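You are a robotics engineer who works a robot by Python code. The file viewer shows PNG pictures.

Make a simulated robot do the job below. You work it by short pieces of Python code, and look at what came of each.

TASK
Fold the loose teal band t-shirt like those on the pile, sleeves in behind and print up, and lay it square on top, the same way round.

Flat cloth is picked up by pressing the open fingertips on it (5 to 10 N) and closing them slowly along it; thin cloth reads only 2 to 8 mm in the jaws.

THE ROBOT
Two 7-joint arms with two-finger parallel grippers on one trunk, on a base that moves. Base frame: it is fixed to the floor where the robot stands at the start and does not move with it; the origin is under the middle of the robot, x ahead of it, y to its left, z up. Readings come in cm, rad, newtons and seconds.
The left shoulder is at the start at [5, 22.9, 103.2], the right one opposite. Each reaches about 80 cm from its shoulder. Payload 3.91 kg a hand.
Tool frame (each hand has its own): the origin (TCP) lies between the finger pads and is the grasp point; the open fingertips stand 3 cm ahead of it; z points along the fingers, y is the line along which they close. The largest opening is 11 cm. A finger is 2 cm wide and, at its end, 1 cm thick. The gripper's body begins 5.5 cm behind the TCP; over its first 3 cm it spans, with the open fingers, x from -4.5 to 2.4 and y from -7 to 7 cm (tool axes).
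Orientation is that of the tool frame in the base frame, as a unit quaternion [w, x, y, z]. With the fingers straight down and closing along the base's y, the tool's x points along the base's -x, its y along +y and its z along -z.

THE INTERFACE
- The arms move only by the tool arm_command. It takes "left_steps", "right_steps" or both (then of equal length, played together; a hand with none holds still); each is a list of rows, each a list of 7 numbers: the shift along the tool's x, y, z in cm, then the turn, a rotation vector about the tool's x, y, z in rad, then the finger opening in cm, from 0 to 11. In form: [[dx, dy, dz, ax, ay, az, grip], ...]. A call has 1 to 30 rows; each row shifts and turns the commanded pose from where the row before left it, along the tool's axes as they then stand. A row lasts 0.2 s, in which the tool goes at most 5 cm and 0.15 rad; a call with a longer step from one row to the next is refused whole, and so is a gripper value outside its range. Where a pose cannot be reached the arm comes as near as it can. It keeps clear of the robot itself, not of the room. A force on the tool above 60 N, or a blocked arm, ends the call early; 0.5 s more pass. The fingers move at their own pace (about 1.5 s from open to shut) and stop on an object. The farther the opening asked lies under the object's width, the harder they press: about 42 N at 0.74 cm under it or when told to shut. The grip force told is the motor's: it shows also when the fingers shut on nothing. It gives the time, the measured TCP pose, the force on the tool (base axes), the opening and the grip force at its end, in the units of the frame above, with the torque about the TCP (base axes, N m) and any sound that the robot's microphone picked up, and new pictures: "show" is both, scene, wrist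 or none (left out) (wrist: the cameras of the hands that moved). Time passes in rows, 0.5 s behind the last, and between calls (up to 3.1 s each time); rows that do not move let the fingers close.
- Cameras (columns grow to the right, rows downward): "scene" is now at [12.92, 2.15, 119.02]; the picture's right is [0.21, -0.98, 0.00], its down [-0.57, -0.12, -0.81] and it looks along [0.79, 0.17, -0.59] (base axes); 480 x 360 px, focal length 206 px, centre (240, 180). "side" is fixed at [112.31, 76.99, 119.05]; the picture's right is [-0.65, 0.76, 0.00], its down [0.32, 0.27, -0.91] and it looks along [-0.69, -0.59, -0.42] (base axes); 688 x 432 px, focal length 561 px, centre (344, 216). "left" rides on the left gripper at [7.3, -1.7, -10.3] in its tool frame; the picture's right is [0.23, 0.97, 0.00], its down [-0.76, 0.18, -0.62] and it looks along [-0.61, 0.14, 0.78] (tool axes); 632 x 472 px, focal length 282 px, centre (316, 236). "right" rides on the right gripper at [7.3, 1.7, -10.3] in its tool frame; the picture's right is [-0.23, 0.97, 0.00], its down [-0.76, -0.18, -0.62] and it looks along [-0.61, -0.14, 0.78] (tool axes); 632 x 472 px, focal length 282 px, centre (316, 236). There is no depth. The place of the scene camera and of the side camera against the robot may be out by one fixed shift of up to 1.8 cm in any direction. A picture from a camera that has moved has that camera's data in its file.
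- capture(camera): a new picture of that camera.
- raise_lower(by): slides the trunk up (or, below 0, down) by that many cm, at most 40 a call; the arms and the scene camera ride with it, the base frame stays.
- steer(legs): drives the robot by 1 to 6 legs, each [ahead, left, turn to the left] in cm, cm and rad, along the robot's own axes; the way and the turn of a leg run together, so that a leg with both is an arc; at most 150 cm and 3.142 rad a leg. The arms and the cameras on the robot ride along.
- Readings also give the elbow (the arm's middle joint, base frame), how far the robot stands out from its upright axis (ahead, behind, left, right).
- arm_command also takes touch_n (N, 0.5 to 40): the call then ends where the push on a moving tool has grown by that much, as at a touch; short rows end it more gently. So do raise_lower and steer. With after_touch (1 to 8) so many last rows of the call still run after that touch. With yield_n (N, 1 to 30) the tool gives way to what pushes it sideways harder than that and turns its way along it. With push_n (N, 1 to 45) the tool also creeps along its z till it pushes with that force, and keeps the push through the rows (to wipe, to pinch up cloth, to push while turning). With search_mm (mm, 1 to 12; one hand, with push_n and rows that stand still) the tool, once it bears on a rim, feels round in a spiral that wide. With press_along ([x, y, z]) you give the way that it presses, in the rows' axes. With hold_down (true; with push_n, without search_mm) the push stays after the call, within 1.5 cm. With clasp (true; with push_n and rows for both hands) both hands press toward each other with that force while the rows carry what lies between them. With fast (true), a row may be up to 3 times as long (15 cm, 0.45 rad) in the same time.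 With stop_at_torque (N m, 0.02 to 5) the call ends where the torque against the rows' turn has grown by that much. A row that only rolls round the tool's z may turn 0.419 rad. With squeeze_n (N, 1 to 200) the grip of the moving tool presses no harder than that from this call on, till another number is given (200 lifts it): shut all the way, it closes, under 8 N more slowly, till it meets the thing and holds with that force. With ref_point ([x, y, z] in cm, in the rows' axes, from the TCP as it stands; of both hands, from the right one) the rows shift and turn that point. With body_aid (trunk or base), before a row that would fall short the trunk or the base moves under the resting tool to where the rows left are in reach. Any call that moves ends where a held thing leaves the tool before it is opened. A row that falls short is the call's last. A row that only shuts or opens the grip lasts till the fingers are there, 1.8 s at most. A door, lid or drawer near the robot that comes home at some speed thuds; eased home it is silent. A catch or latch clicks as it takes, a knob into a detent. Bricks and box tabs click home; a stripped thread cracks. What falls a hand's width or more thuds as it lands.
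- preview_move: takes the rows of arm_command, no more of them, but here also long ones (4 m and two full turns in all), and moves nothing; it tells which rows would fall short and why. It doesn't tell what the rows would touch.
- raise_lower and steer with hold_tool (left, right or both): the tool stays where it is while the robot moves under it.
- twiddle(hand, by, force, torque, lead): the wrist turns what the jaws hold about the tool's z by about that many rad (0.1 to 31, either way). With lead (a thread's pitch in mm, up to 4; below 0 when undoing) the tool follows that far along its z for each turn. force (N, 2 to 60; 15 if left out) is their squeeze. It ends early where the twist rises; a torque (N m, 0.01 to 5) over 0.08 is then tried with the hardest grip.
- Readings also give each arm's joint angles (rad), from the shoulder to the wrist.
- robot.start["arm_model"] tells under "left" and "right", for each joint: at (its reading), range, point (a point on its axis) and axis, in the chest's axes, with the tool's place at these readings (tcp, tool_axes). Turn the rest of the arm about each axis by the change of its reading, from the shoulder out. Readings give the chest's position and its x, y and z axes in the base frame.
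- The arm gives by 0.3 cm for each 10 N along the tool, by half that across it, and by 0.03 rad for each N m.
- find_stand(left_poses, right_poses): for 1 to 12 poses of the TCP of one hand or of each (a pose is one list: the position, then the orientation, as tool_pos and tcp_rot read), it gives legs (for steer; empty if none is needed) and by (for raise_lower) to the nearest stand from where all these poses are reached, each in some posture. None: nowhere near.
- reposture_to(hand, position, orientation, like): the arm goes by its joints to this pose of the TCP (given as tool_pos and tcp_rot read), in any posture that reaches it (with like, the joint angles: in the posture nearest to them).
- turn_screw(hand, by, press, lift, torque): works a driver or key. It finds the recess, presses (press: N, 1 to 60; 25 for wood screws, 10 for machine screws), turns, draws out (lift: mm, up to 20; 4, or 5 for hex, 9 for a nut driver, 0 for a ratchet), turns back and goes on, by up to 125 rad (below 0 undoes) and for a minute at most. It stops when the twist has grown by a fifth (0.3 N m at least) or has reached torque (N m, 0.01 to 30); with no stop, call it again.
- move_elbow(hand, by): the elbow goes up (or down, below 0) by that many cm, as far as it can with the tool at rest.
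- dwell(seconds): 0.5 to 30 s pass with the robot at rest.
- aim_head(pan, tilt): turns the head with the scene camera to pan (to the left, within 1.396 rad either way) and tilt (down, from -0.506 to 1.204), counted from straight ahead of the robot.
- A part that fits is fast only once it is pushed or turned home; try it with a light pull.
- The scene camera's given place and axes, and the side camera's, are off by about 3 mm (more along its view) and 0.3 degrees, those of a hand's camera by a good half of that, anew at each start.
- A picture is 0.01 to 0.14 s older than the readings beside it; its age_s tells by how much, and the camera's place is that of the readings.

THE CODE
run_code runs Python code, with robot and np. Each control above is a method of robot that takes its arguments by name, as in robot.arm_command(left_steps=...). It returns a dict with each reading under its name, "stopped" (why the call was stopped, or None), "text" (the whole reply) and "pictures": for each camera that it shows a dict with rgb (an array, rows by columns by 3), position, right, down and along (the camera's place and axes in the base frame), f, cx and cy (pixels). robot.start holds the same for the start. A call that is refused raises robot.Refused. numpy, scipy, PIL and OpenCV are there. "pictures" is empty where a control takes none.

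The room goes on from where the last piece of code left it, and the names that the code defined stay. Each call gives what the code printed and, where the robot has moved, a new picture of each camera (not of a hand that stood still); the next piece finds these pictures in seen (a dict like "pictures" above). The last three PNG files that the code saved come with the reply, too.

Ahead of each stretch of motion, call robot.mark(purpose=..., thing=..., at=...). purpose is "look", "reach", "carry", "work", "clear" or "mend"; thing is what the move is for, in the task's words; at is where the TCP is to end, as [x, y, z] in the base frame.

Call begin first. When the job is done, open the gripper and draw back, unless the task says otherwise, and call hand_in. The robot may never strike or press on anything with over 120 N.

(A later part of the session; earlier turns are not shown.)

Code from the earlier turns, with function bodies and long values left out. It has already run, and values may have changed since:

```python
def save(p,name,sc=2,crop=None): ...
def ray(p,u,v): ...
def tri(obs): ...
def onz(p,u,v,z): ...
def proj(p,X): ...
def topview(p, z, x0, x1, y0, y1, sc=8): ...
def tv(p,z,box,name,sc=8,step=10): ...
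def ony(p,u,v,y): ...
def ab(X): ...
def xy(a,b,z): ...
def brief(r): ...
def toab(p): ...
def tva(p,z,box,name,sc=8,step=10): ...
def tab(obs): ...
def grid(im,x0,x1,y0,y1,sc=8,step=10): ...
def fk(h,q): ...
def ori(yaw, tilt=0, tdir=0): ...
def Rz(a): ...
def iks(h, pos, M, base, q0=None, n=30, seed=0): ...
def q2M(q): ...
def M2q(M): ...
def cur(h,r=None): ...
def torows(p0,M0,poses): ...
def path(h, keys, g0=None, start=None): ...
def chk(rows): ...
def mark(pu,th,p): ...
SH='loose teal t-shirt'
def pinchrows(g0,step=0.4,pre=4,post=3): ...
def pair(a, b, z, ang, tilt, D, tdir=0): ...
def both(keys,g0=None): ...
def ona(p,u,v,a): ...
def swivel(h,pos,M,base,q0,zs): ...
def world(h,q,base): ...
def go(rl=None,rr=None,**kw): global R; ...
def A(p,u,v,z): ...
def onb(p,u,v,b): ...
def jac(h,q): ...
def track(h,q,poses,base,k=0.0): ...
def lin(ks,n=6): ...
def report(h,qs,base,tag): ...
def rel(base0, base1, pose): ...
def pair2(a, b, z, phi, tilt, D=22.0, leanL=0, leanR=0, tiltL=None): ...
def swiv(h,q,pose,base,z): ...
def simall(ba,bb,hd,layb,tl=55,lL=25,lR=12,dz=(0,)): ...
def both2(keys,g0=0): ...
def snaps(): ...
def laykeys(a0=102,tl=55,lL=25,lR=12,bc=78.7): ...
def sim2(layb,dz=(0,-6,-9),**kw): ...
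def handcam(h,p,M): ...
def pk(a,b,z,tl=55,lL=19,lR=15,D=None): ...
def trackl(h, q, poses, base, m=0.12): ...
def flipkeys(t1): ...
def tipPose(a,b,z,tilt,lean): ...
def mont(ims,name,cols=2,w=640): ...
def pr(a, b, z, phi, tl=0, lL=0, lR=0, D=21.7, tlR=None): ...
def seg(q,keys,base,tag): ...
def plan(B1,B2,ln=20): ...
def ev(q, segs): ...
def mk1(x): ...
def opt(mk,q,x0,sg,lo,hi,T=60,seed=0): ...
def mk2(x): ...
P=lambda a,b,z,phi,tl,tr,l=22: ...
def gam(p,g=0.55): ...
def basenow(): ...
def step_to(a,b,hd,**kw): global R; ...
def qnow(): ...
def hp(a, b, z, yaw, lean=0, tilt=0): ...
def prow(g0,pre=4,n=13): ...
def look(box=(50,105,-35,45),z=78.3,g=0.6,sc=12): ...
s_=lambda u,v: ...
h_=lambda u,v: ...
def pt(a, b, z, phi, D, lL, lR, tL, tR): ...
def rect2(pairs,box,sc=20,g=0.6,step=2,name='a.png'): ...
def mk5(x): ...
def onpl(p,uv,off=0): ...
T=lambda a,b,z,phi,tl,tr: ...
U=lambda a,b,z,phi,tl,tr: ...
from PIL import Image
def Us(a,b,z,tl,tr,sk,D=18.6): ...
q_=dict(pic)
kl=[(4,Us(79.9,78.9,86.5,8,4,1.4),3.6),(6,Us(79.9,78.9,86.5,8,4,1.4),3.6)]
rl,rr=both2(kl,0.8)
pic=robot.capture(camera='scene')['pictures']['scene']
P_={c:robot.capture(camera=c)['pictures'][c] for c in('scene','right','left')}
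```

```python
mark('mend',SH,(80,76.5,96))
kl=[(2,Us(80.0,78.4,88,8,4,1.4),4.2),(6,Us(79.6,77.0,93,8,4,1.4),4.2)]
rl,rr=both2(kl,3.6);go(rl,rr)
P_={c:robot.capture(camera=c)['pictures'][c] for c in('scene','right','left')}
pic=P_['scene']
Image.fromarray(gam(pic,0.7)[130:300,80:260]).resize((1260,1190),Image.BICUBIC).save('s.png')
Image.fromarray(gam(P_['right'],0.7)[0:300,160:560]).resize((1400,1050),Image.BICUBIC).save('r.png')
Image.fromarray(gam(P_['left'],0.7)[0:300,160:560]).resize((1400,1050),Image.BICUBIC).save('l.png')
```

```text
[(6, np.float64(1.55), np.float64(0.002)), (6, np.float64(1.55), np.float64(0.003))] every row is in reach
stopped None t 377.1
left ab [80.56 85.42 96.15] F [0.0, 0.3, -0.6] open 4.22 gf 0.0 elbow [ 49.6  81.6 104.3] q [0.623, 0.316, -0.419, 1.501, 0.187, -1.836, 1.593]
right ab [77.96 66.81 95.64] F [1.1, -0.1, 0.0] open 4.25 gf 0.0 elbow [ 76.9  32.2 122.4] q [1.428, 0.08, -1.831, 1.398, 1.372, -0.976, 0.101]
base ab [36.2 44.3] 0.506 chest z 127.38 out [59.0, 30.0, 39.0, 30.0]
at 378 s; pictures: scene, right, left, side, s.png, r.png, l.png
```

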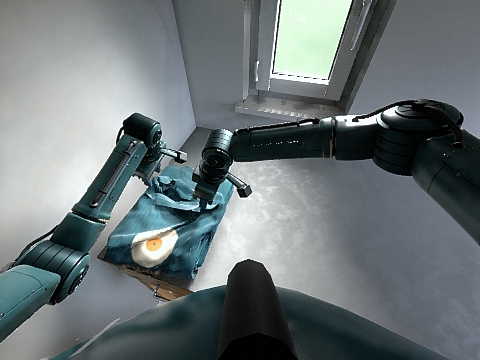

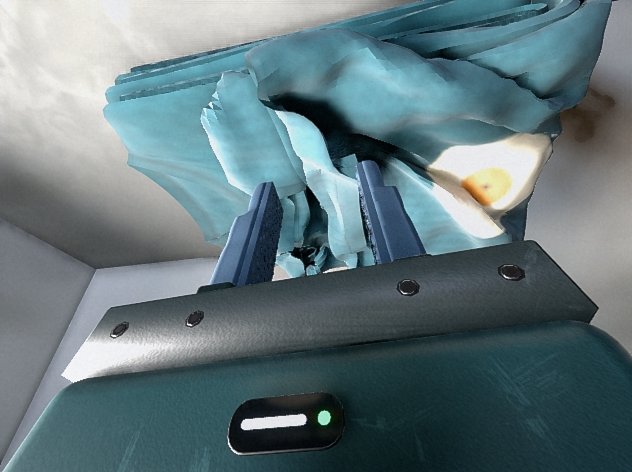

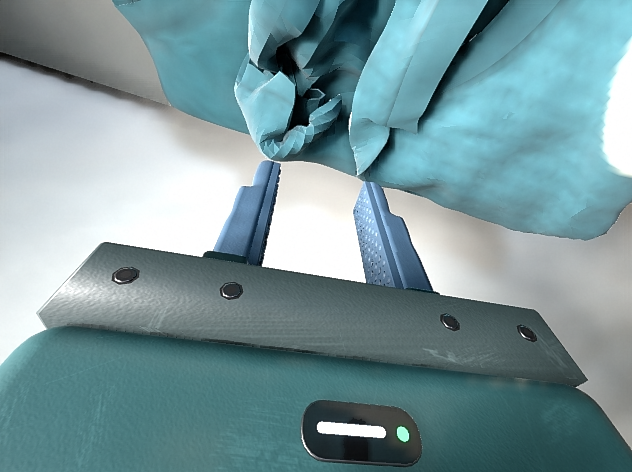

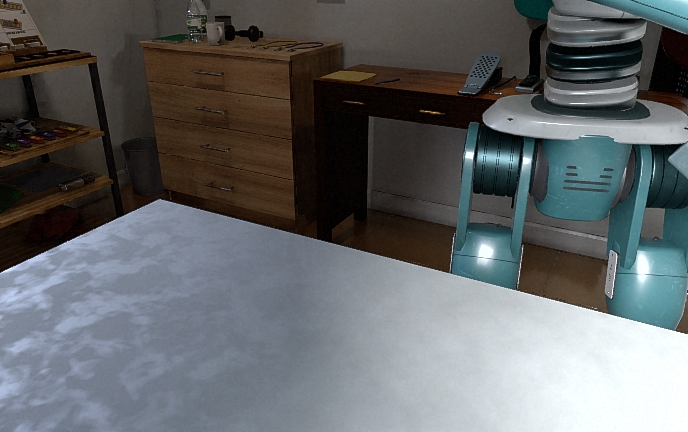

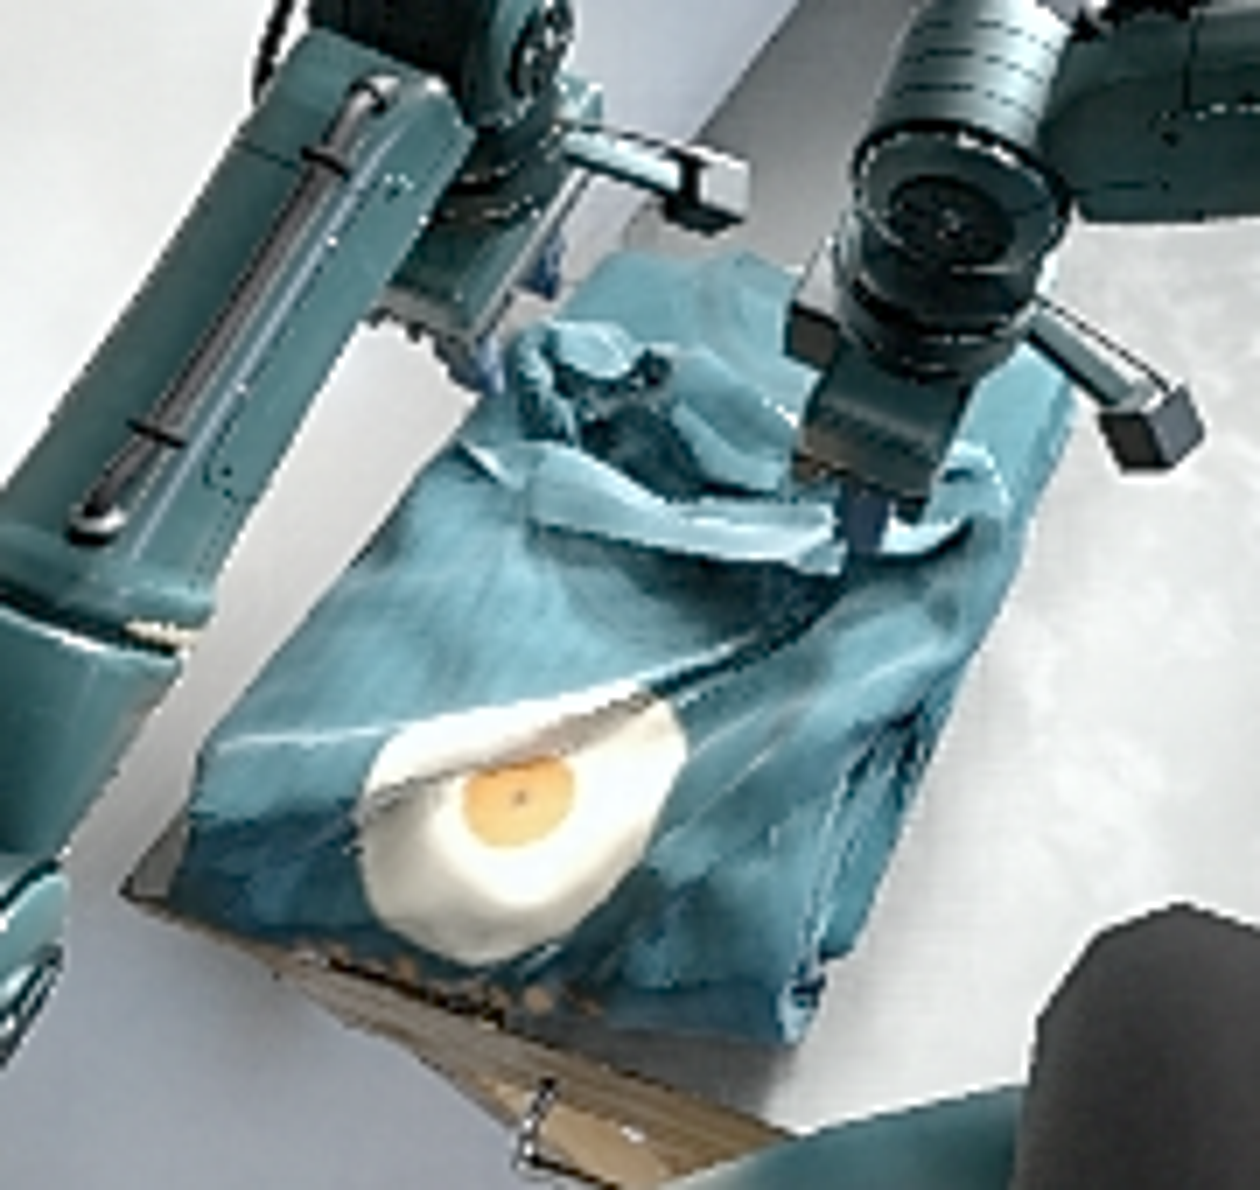

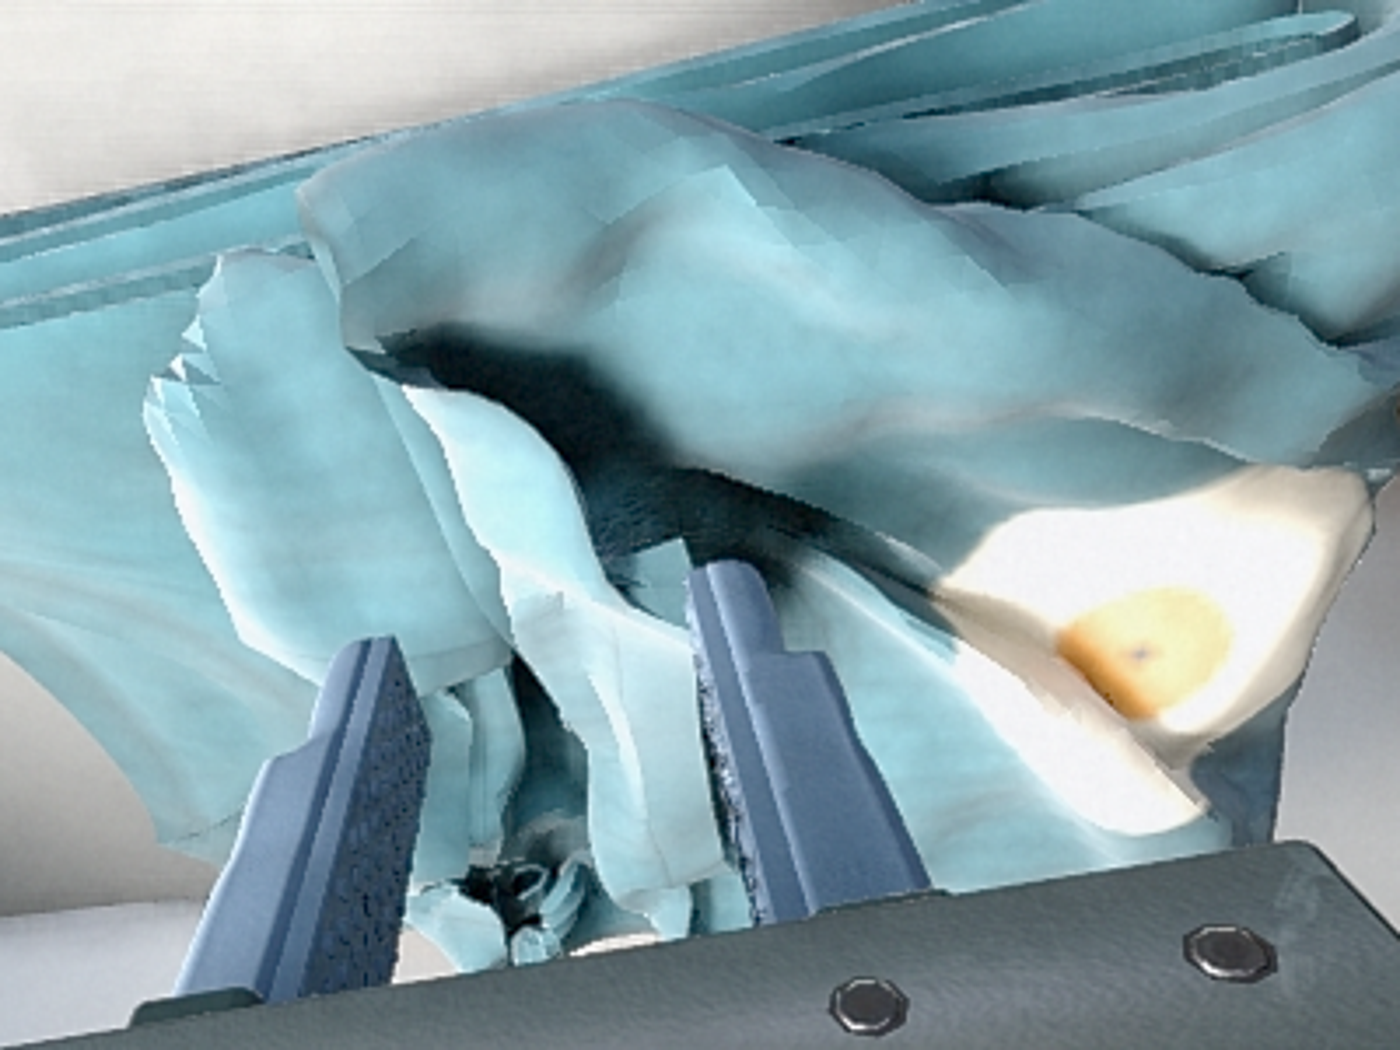

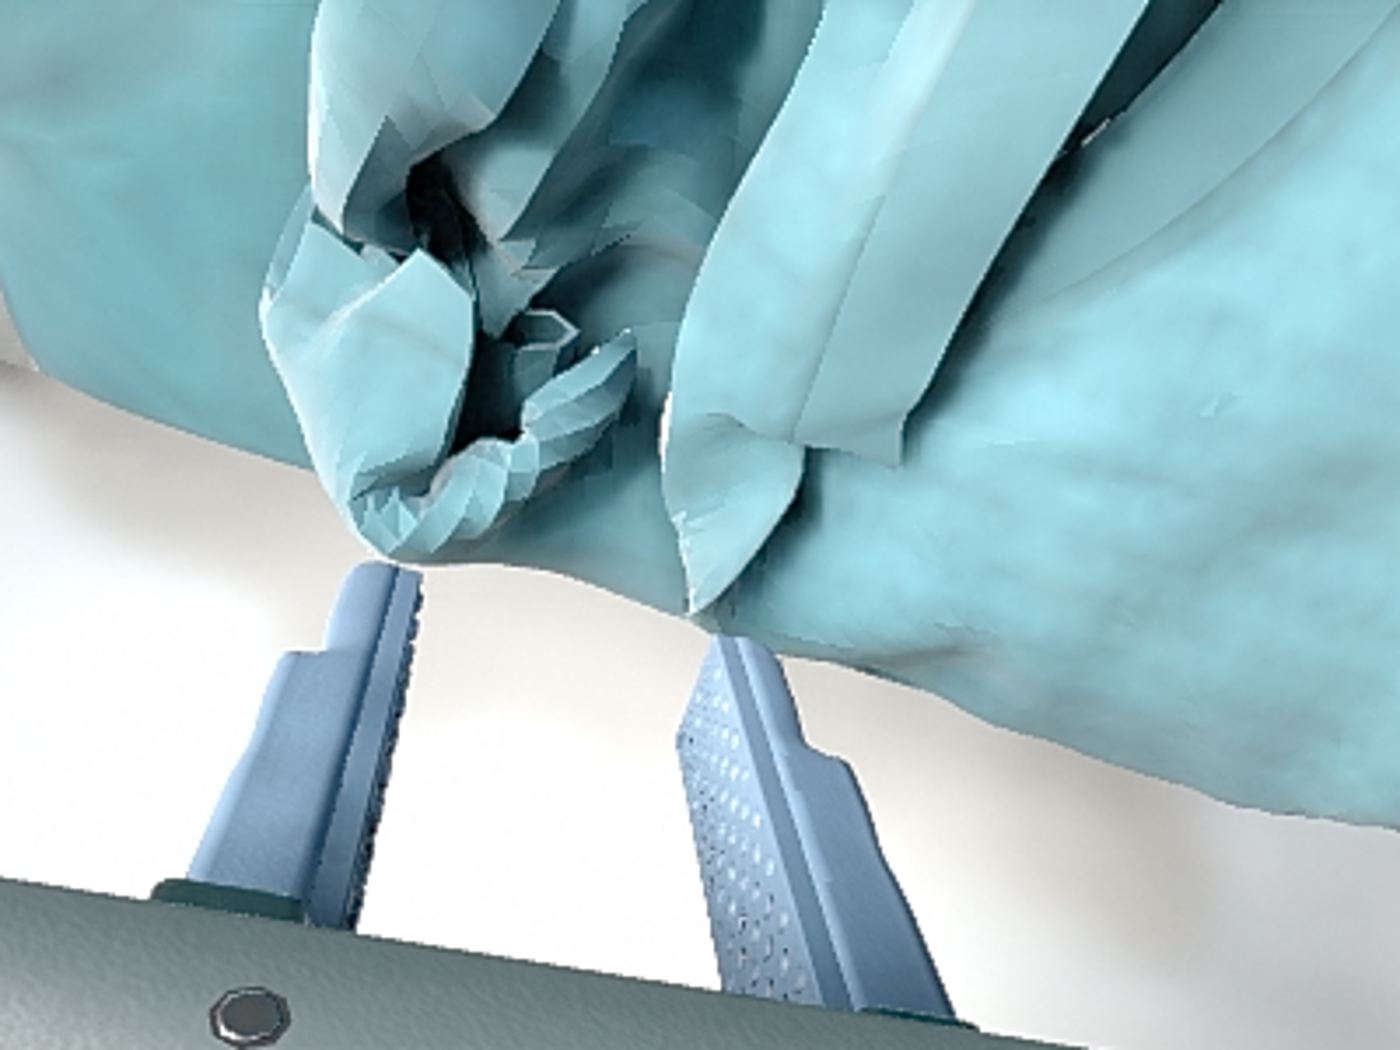

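```python
S_=lambda x,y:(P_['scene'],80+x/7,130+y/7)
L_=lambda x,y:(P_['left'],160+x/3.5,y/3.5)
R_=lambda x,y:(P_['right'],160+x/3.5,y/3.5)
print('L shoulder tip',tab([L_(692,612),S_(462,440)]))
print('L neck corner',tab([L_(900,465),S_(530,525)]))
print('R neck corner',tab([R_(683,540),S_(838,572)]))
print('hem curl',tab([L_(420,248),S_(637,355)]))
print('print',tab([R_(1140,655),S_(520,797)]))
print('R shoulder',tab([R_(345,345),S_(975,520)]),tab([R_(300,185),S_(1005,490)]))
print('R hem corner',tab([R_(222,255),S_(985,450)]))
for c in ('left','right'):
    q_=dict(P_[c]);q_['rgb']=gam(P_[c],0.7);tva(q_,86.3,(62,95,58,98),c[0]+'.png',30,2)
q_=dict(P_['scene']);q_['rgb']=gam(q_,0.7);tva(q_,86.3,(62,95,58,98),'s.png',30,2)
```

```text
L shoulder tip (array([78.21, 89.38, 87.57]), array([0.06, 0.06]))
L neck corner (array([75.66, 85.07, 86.24]), array([0.46, 0.46]))
R neck corner (array([75.84, 68.9 , 89.08]), array([0.08, 0.08]))
hem curl (array([84.7 , 83.53, 88.37]), array([0.03, 0.03]))
print (array([64.44, 78.51, 85.26]), array([0.22, 0.22]))
R shoulder (array([80.74, 64.68, 87.97]), array([0.12, 0.12])) (array([79.64, 61.86, 91.77]), array([0.84, 0.84]))
R hem corner (array([81.35, 63.08, 91.25]), array([1.34, 1.34]))
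at 378 s; pictures: l.png, r.png, s.png
```

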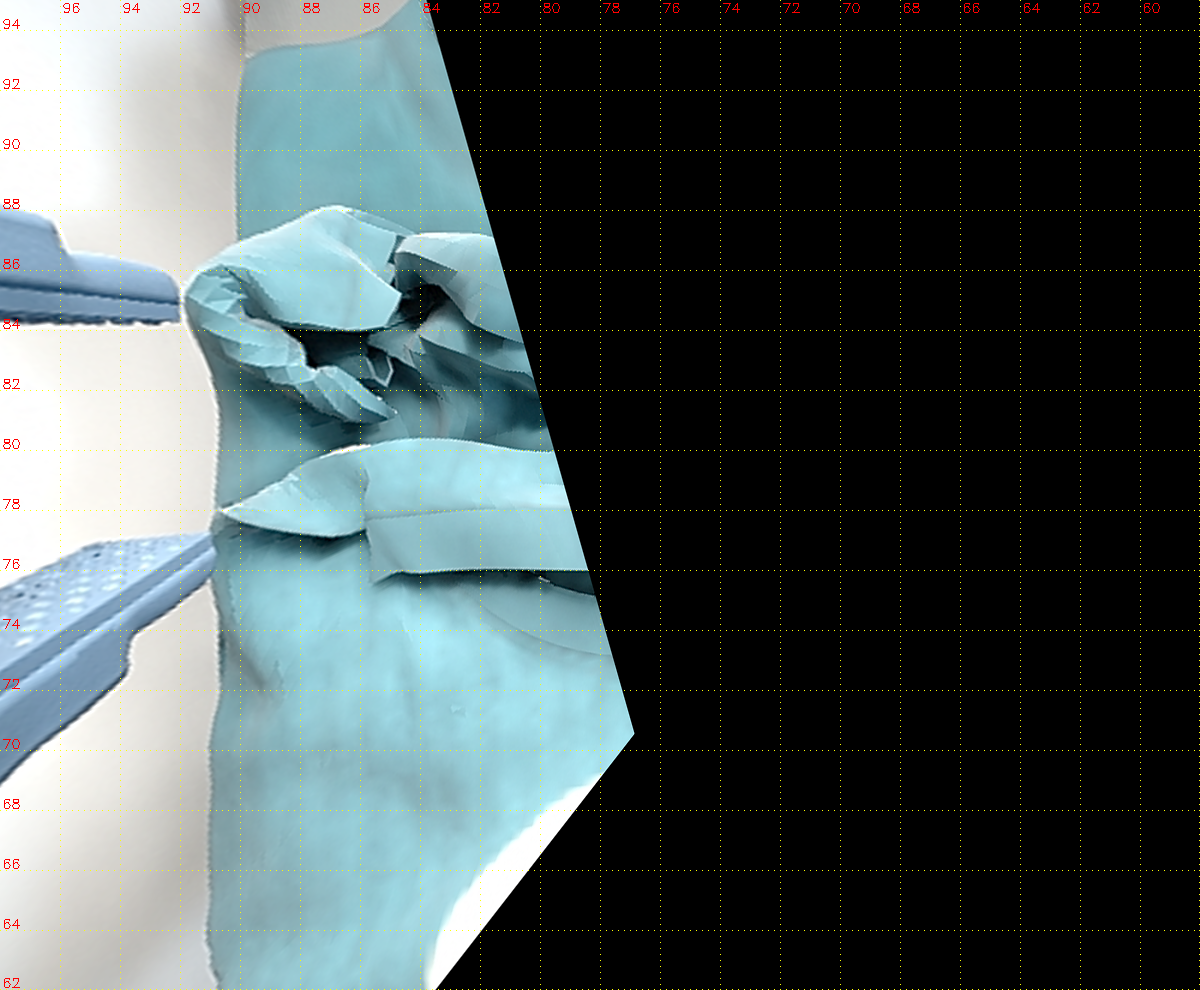

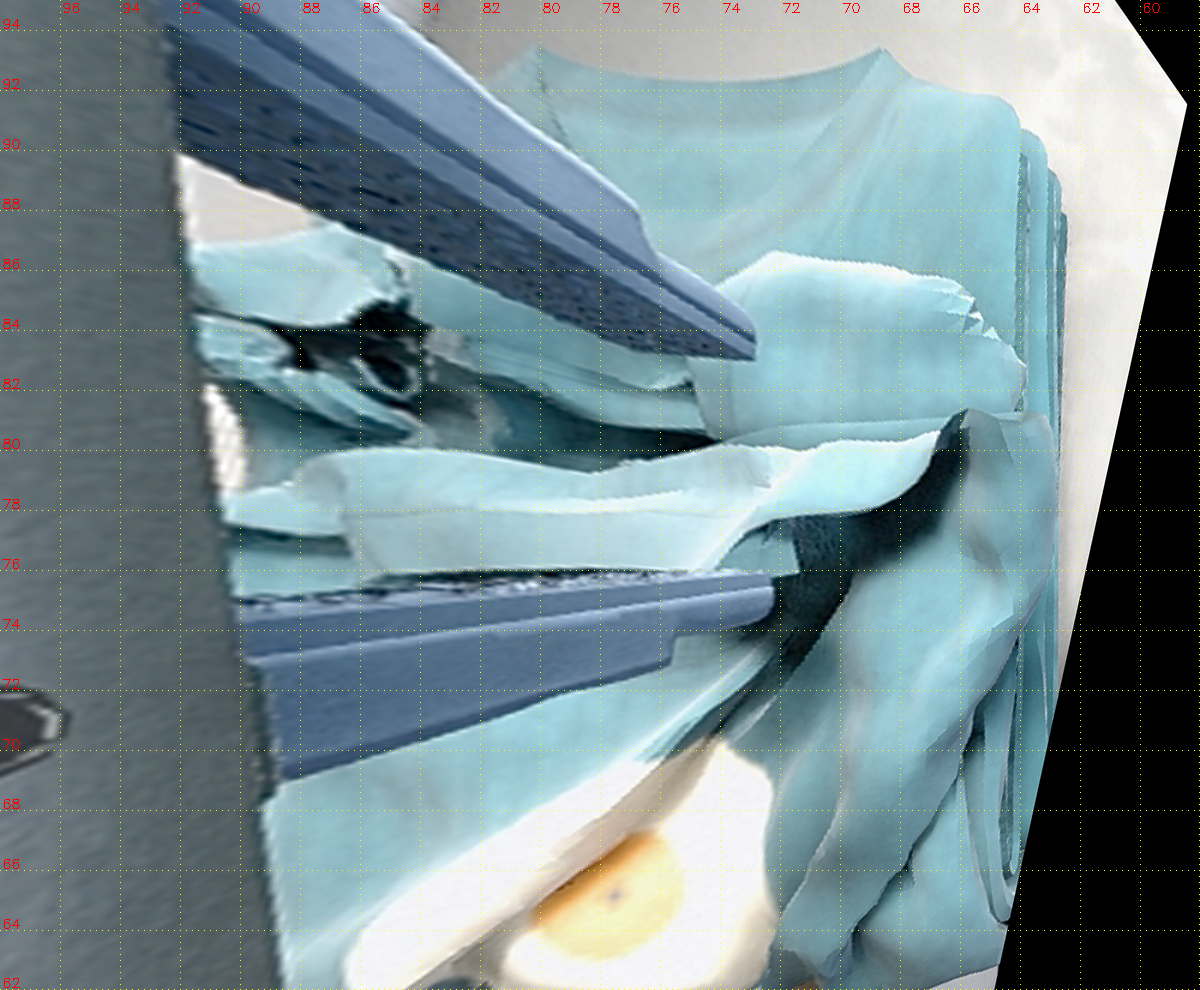

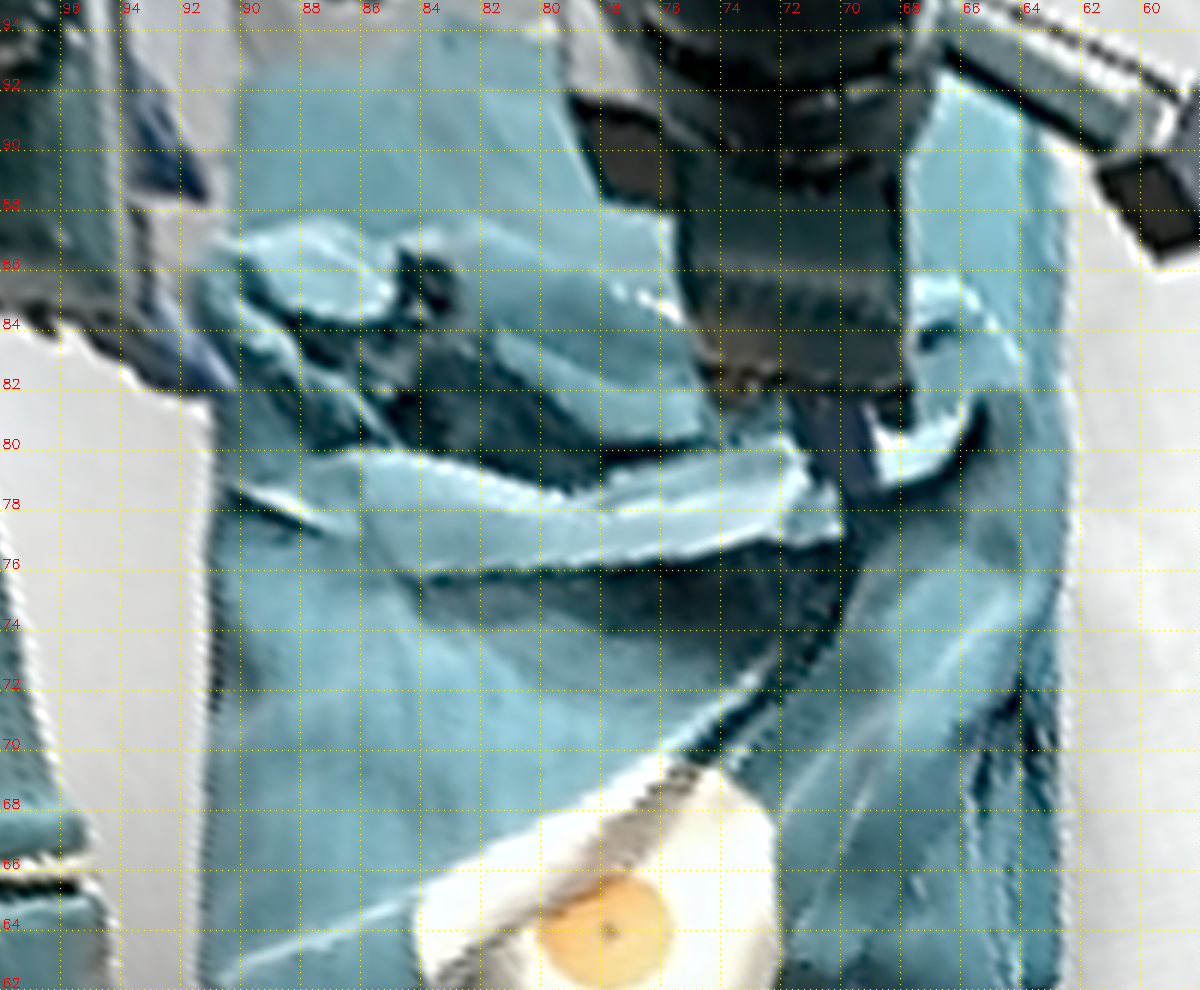

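```python
P0=P_
mark('mend','shoulders of the '+SH if not SH.startswith('the') else 'shoulders of '+SH,(78.8,76.5,89))
kl=[(4,(hp(78.4,87.1,90.4,-90,18,6),hp(79.1,65.2,90.2,-90,18,4)),4.0)]
rl,rr=both2(kl,4.2);go(rl,rr)
P_={c:robot.capture(camera=c)['pictures'][c] for c in('scene','right','left')}
pic=P_['scene']
Image.fromarray(gam(pic,0.7)[130:300,80:260]).resize((1260,1190),Image.BICUBIC).save('s.png')
Image.fromarray(gam(P_['right'],0.7)[0:300,160:560]).resize((1400,1050),Image.BICUBIC).save('r.png')
Image.fromarray(gam(P_['left'],0.7)[0:300,160:560]).resize((1400,1050),Image.BICUBIC).save('l.png');print(SH)
```

```text
[(4, np.float64(0.97), np.float64(0.009)), (4, np.float64(0.94), np.float64(0.002))] every row is in reach
stopped None t 380.0
left ab [78.17 86.09 93.34] F [0.4, -0.2, -0.5] open 3.92 gf 0.2 elbow [ 47.3  81.9 103.1] q [0.543, 0.347, -0.401, 1.529, 0.197, -1.815, 1.585]
right ab [78.88 64.23 93.02] F [0.9, 0.4, -0.1] open 3.95 gf 0.0 elbow [ 77.2  30.1 121.2] q [1.389, 0.148, -1.862, 1.433, 1.316, -0.929, 0.103]
base ab [36.2 44.3] 0.506 chest z 127.38 out [57.0, 30.0, 40.0, 32.0]
loose teal t-shirt
at 380 s; pictures: scene, right, left, side, s.png, r.png, l.png
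```

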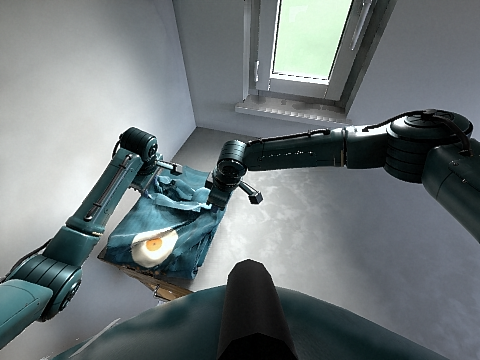

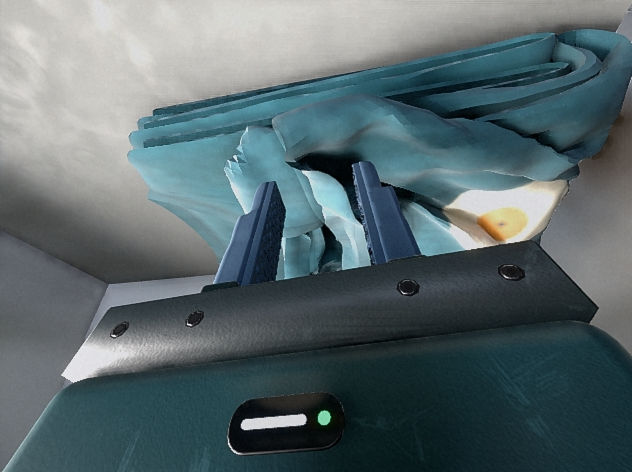

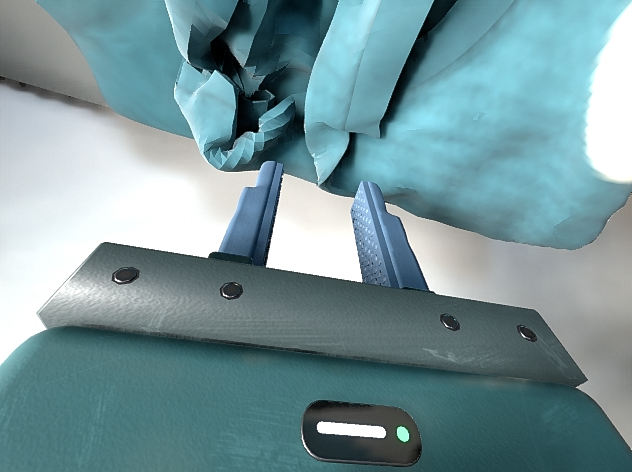

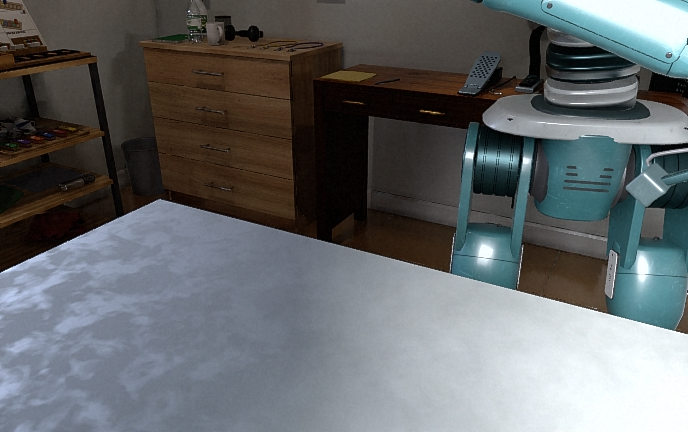

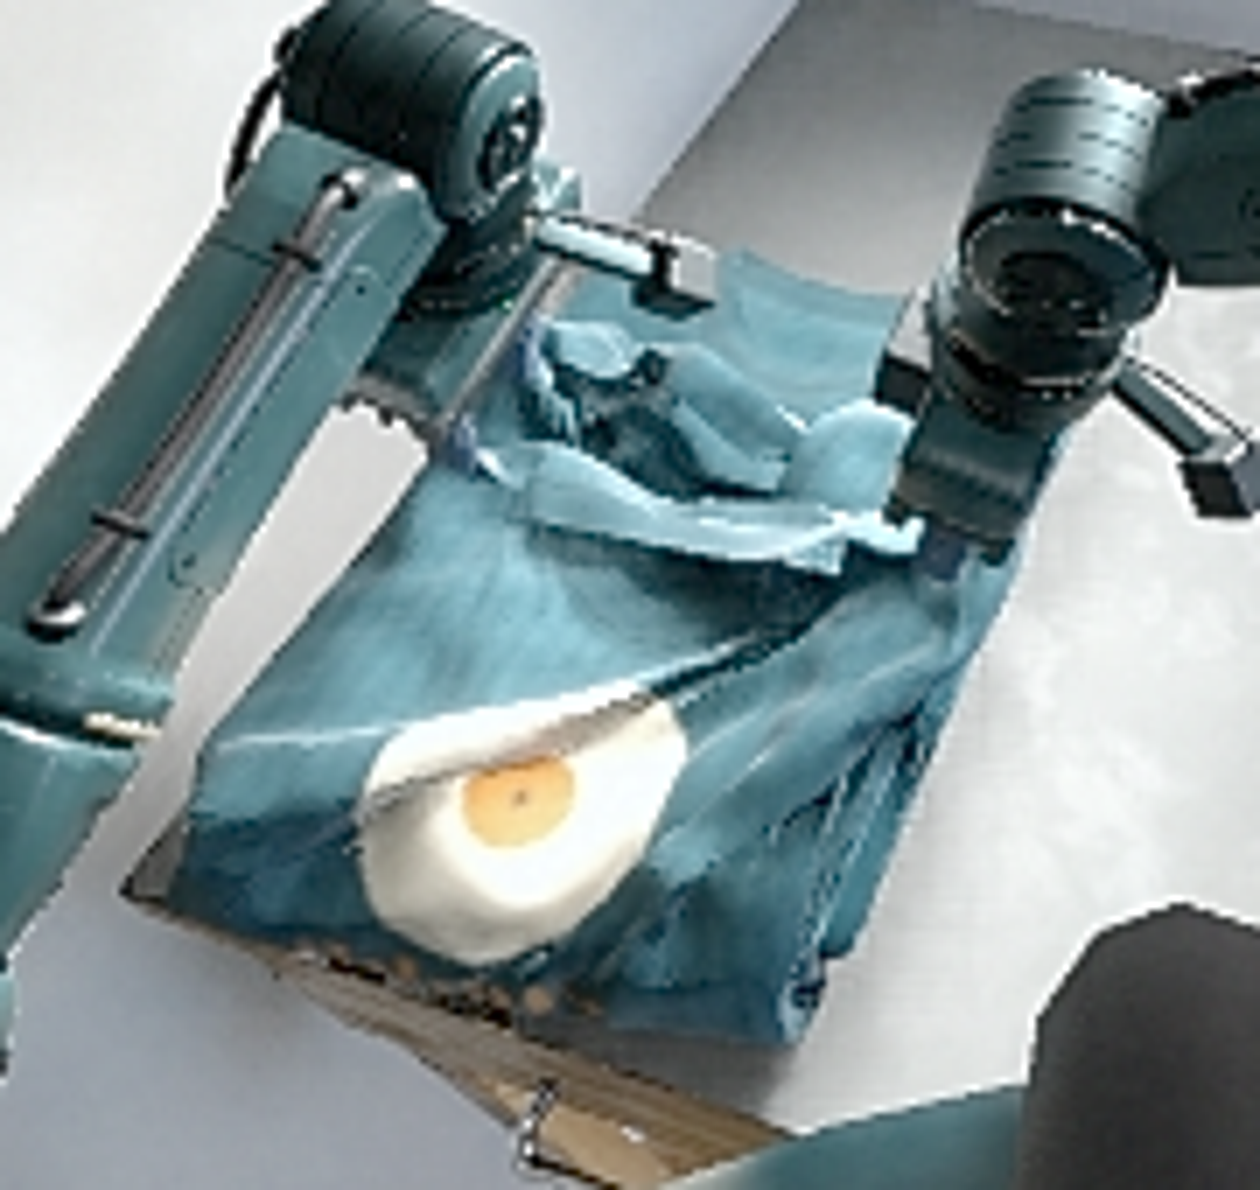

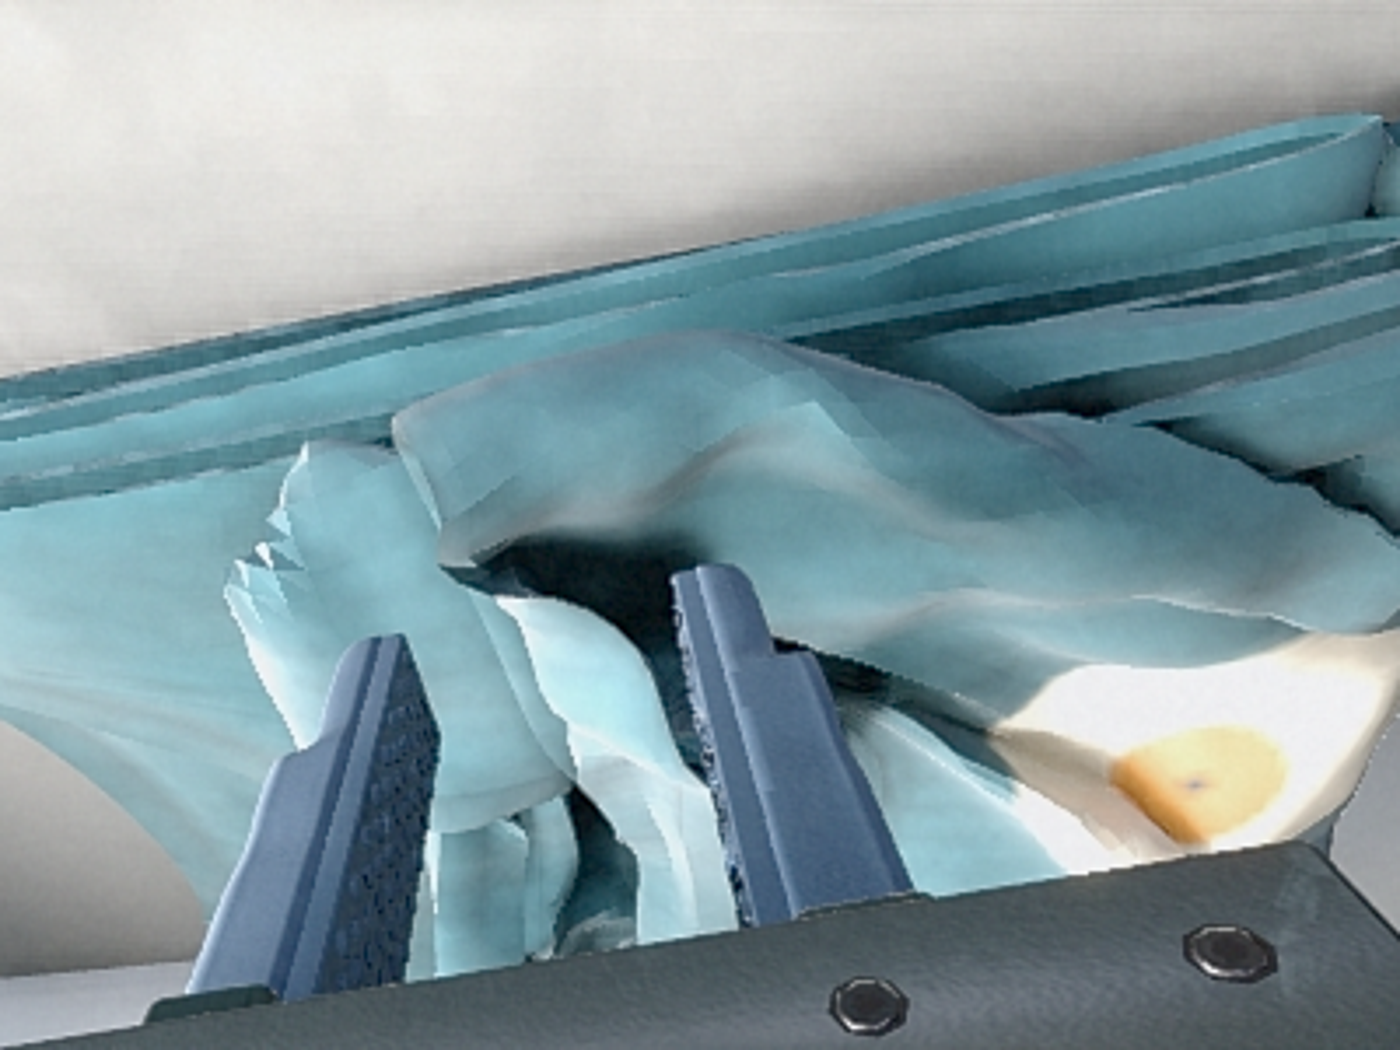

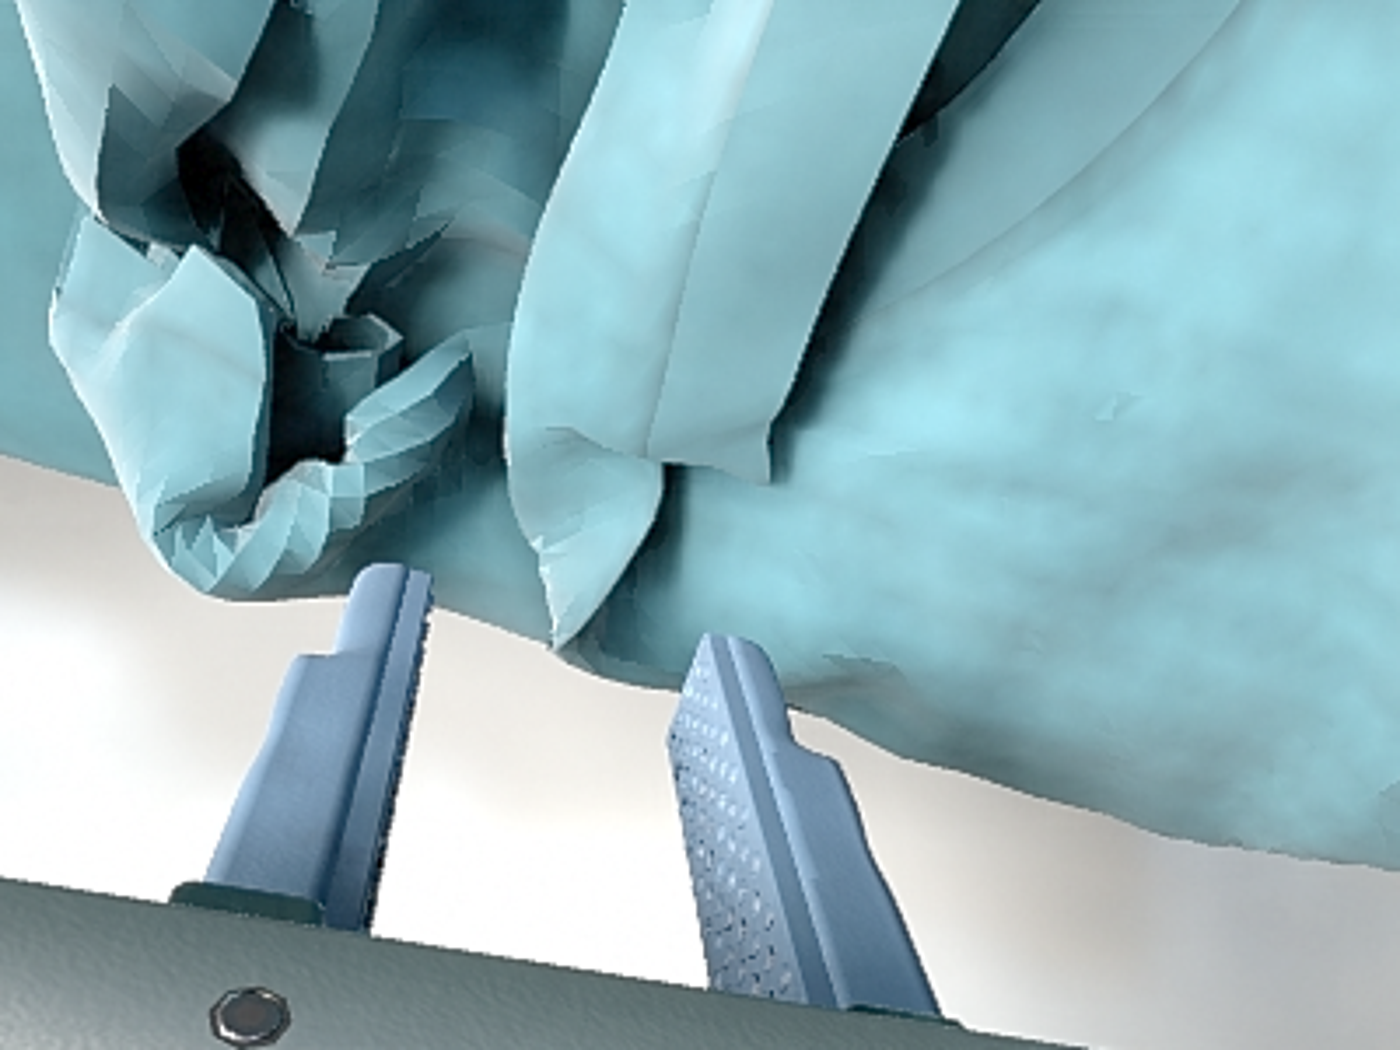

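```python
def st(c,p,q): return tab([(P0[c],160+p[0]/3.5,p[1]/3.5),(P_[c],160+q[0]/3.5,q[1]/3.5)])
for n,p,q in [('tip',(692,612),(555,650)),('bandcorner',(900,465),(768,483)),('bandbase',(797,443),(645,457)),('crease',(710,412),(545,428)),('chest',(1215,405),(1112,405)),('hemtip',(632,332),(468,335)),('hemtop',(420,248),(195,243)),('fold',(680,518),(535,543))]:
    print('L',n,st('left',p,q))
for n,p,q in [('corner',(345,345),(440,565)),('c2',(300,185),(393,420)),('strip',(405,390),(497,598)),('dome',(730,165),(815,403)),('neck',(500,572),(568,728)),('hemc',(222,255),(305,443)),('zig',(150,378),(235,560)),('print',(1140,655),(1193,785)),('flapcorner',(510,655),(573,787))]:
    print('R',n,st('right',p,q))
print(tab([L_(555,650),S_(462,440)]),tab([L_(768,483),S_(530,525)]),tab([R_(568,728),S_(835,512)]))
```

```text
L tip (array([78.26, 89.18, 87.91]), array([0.02, 0.02]))
L bandcorner (array([75.78, 85.16, 87.  ]), array([0.01, 0.01]))
L bandbase (array([77.84, 84.96, 87.67]), array([0.02, 0.02]))
L crease (array([79.44, 85.05, 87.54]), array([0.01, 0.01]))
L chest (array([71.73, 82.45, 86.94]), array([0.02, 0.02]))
L hemtip (array([81.18, 85.58, 84.86]), array([0., 0.]))
L hemtop (array([85.02, 84.22, 87.01]), array([0., 0.]))
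L fold (array([79.13, 87.91, 86.75]), array([0.01, 0.01]))
R corner (array([80.88, 64.86, 87.86]), array([0.02, 0.02]))
R c2 (array([81.13, 63.07, 86.32]), array([0.08, 0.08]))
R strip (array([80.18, 65.87, 87.77]), array([0., 0.]))
R dome (array([74.52, 64.21, 86.38]), array([0.05, 0.05]))
R neck (array([80.  , 71.38, 86.38]), array([0.03, 0.03]))
R hemc (array([83.98, 65.  , 83.45]), array([0.05, 0.05]))
R zig (array([85.76, 66.12, 85.17]), array([0.04, 0.04]))
R print (array([64.42, 78.95, 85.14]), array([0.02, 0.02]))
R flapcorner (array([80.62, 74.93, 85.49]), array([0.01, 0.01]))
(array([78.21, 89.38, 87.61]), array([0.09, 0.09])) (array([75.68, 85.07, 86.27]), array([0.48, 0.48])) (array([80.06, 71.32, 86.49]), array([0.06, 0.06]))
at 380 s; pictures: none, as the robot has not moved
```

```python
kl=[(4,(hp(78.45,88.3,85.9,-90,18,4),hp(79.4,66.5,85.95,-90,18,3)),4.3),(5,(hp(78.45,88.3,85.85,-90,18,4),hp(79.4,66.5,85.9,-90,18,3)),4.3),
    (11,(hp(78.9,88.3,85.85,-90,18,4),hp(80.2,66.5,85.9,-90,18,3)),1.1)]
rl,rr=both2(kl,4.0)
rl+= [[0,0,0,0,0,0,0]]*3; rr+=[[0,0,0,0,0,0,0]]*3
go(rl,rr)
P_={c:robot.capture(camera=c)['pictures'][c] for c in('scene','right','left')}
pic=P_['scene']
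Image.fromarray(gam(pic,0.7)[130:300,80:260]).resize((1260,1190),Image.BICUBIC).save('s.png')
Image.fromarray(gam(P_['right'],0.7)[0:300,160:560]).resize((1400,1050),Image.BICUBIC).save('r.png')
Image.fromarray(gam(P_['left'],0.7)[0:300,160:560]).resize((1400,1050),Image.BICUBIC).save('l.png')
```

```text
[(14, np.float64(1.92), np.float64(0.009)), (14, np.float64(1.78), np.float64(0.005))] every row is in reach
stopped None t 388.7
left ab [78.7  87.42 88.73] F [-0.2, -0.4, 0.1] open 0.35 gf 11.2 elbow [ 47.7  81.4 103.1] q [0.546, 0.326, -0.421, 1.354, 0.171, -1.691, 1.56]
right ab [80.09 65.63 88.8 ] F [0.5, 0.5, -0.2] open 0.33 gf 9.2 elbow [ 76.   32.1 118.4] q [1.295, 0.073, -1.871, 1.232, 1.356, -0.864, -0.03]
base ab [36.2 44.3] 0.506 chest z 127.41 out [58.0, 30.0, 39.0, 30.0]
at 391 s; pictures: scene, right, left, side, s.png, r.png, l.png
```

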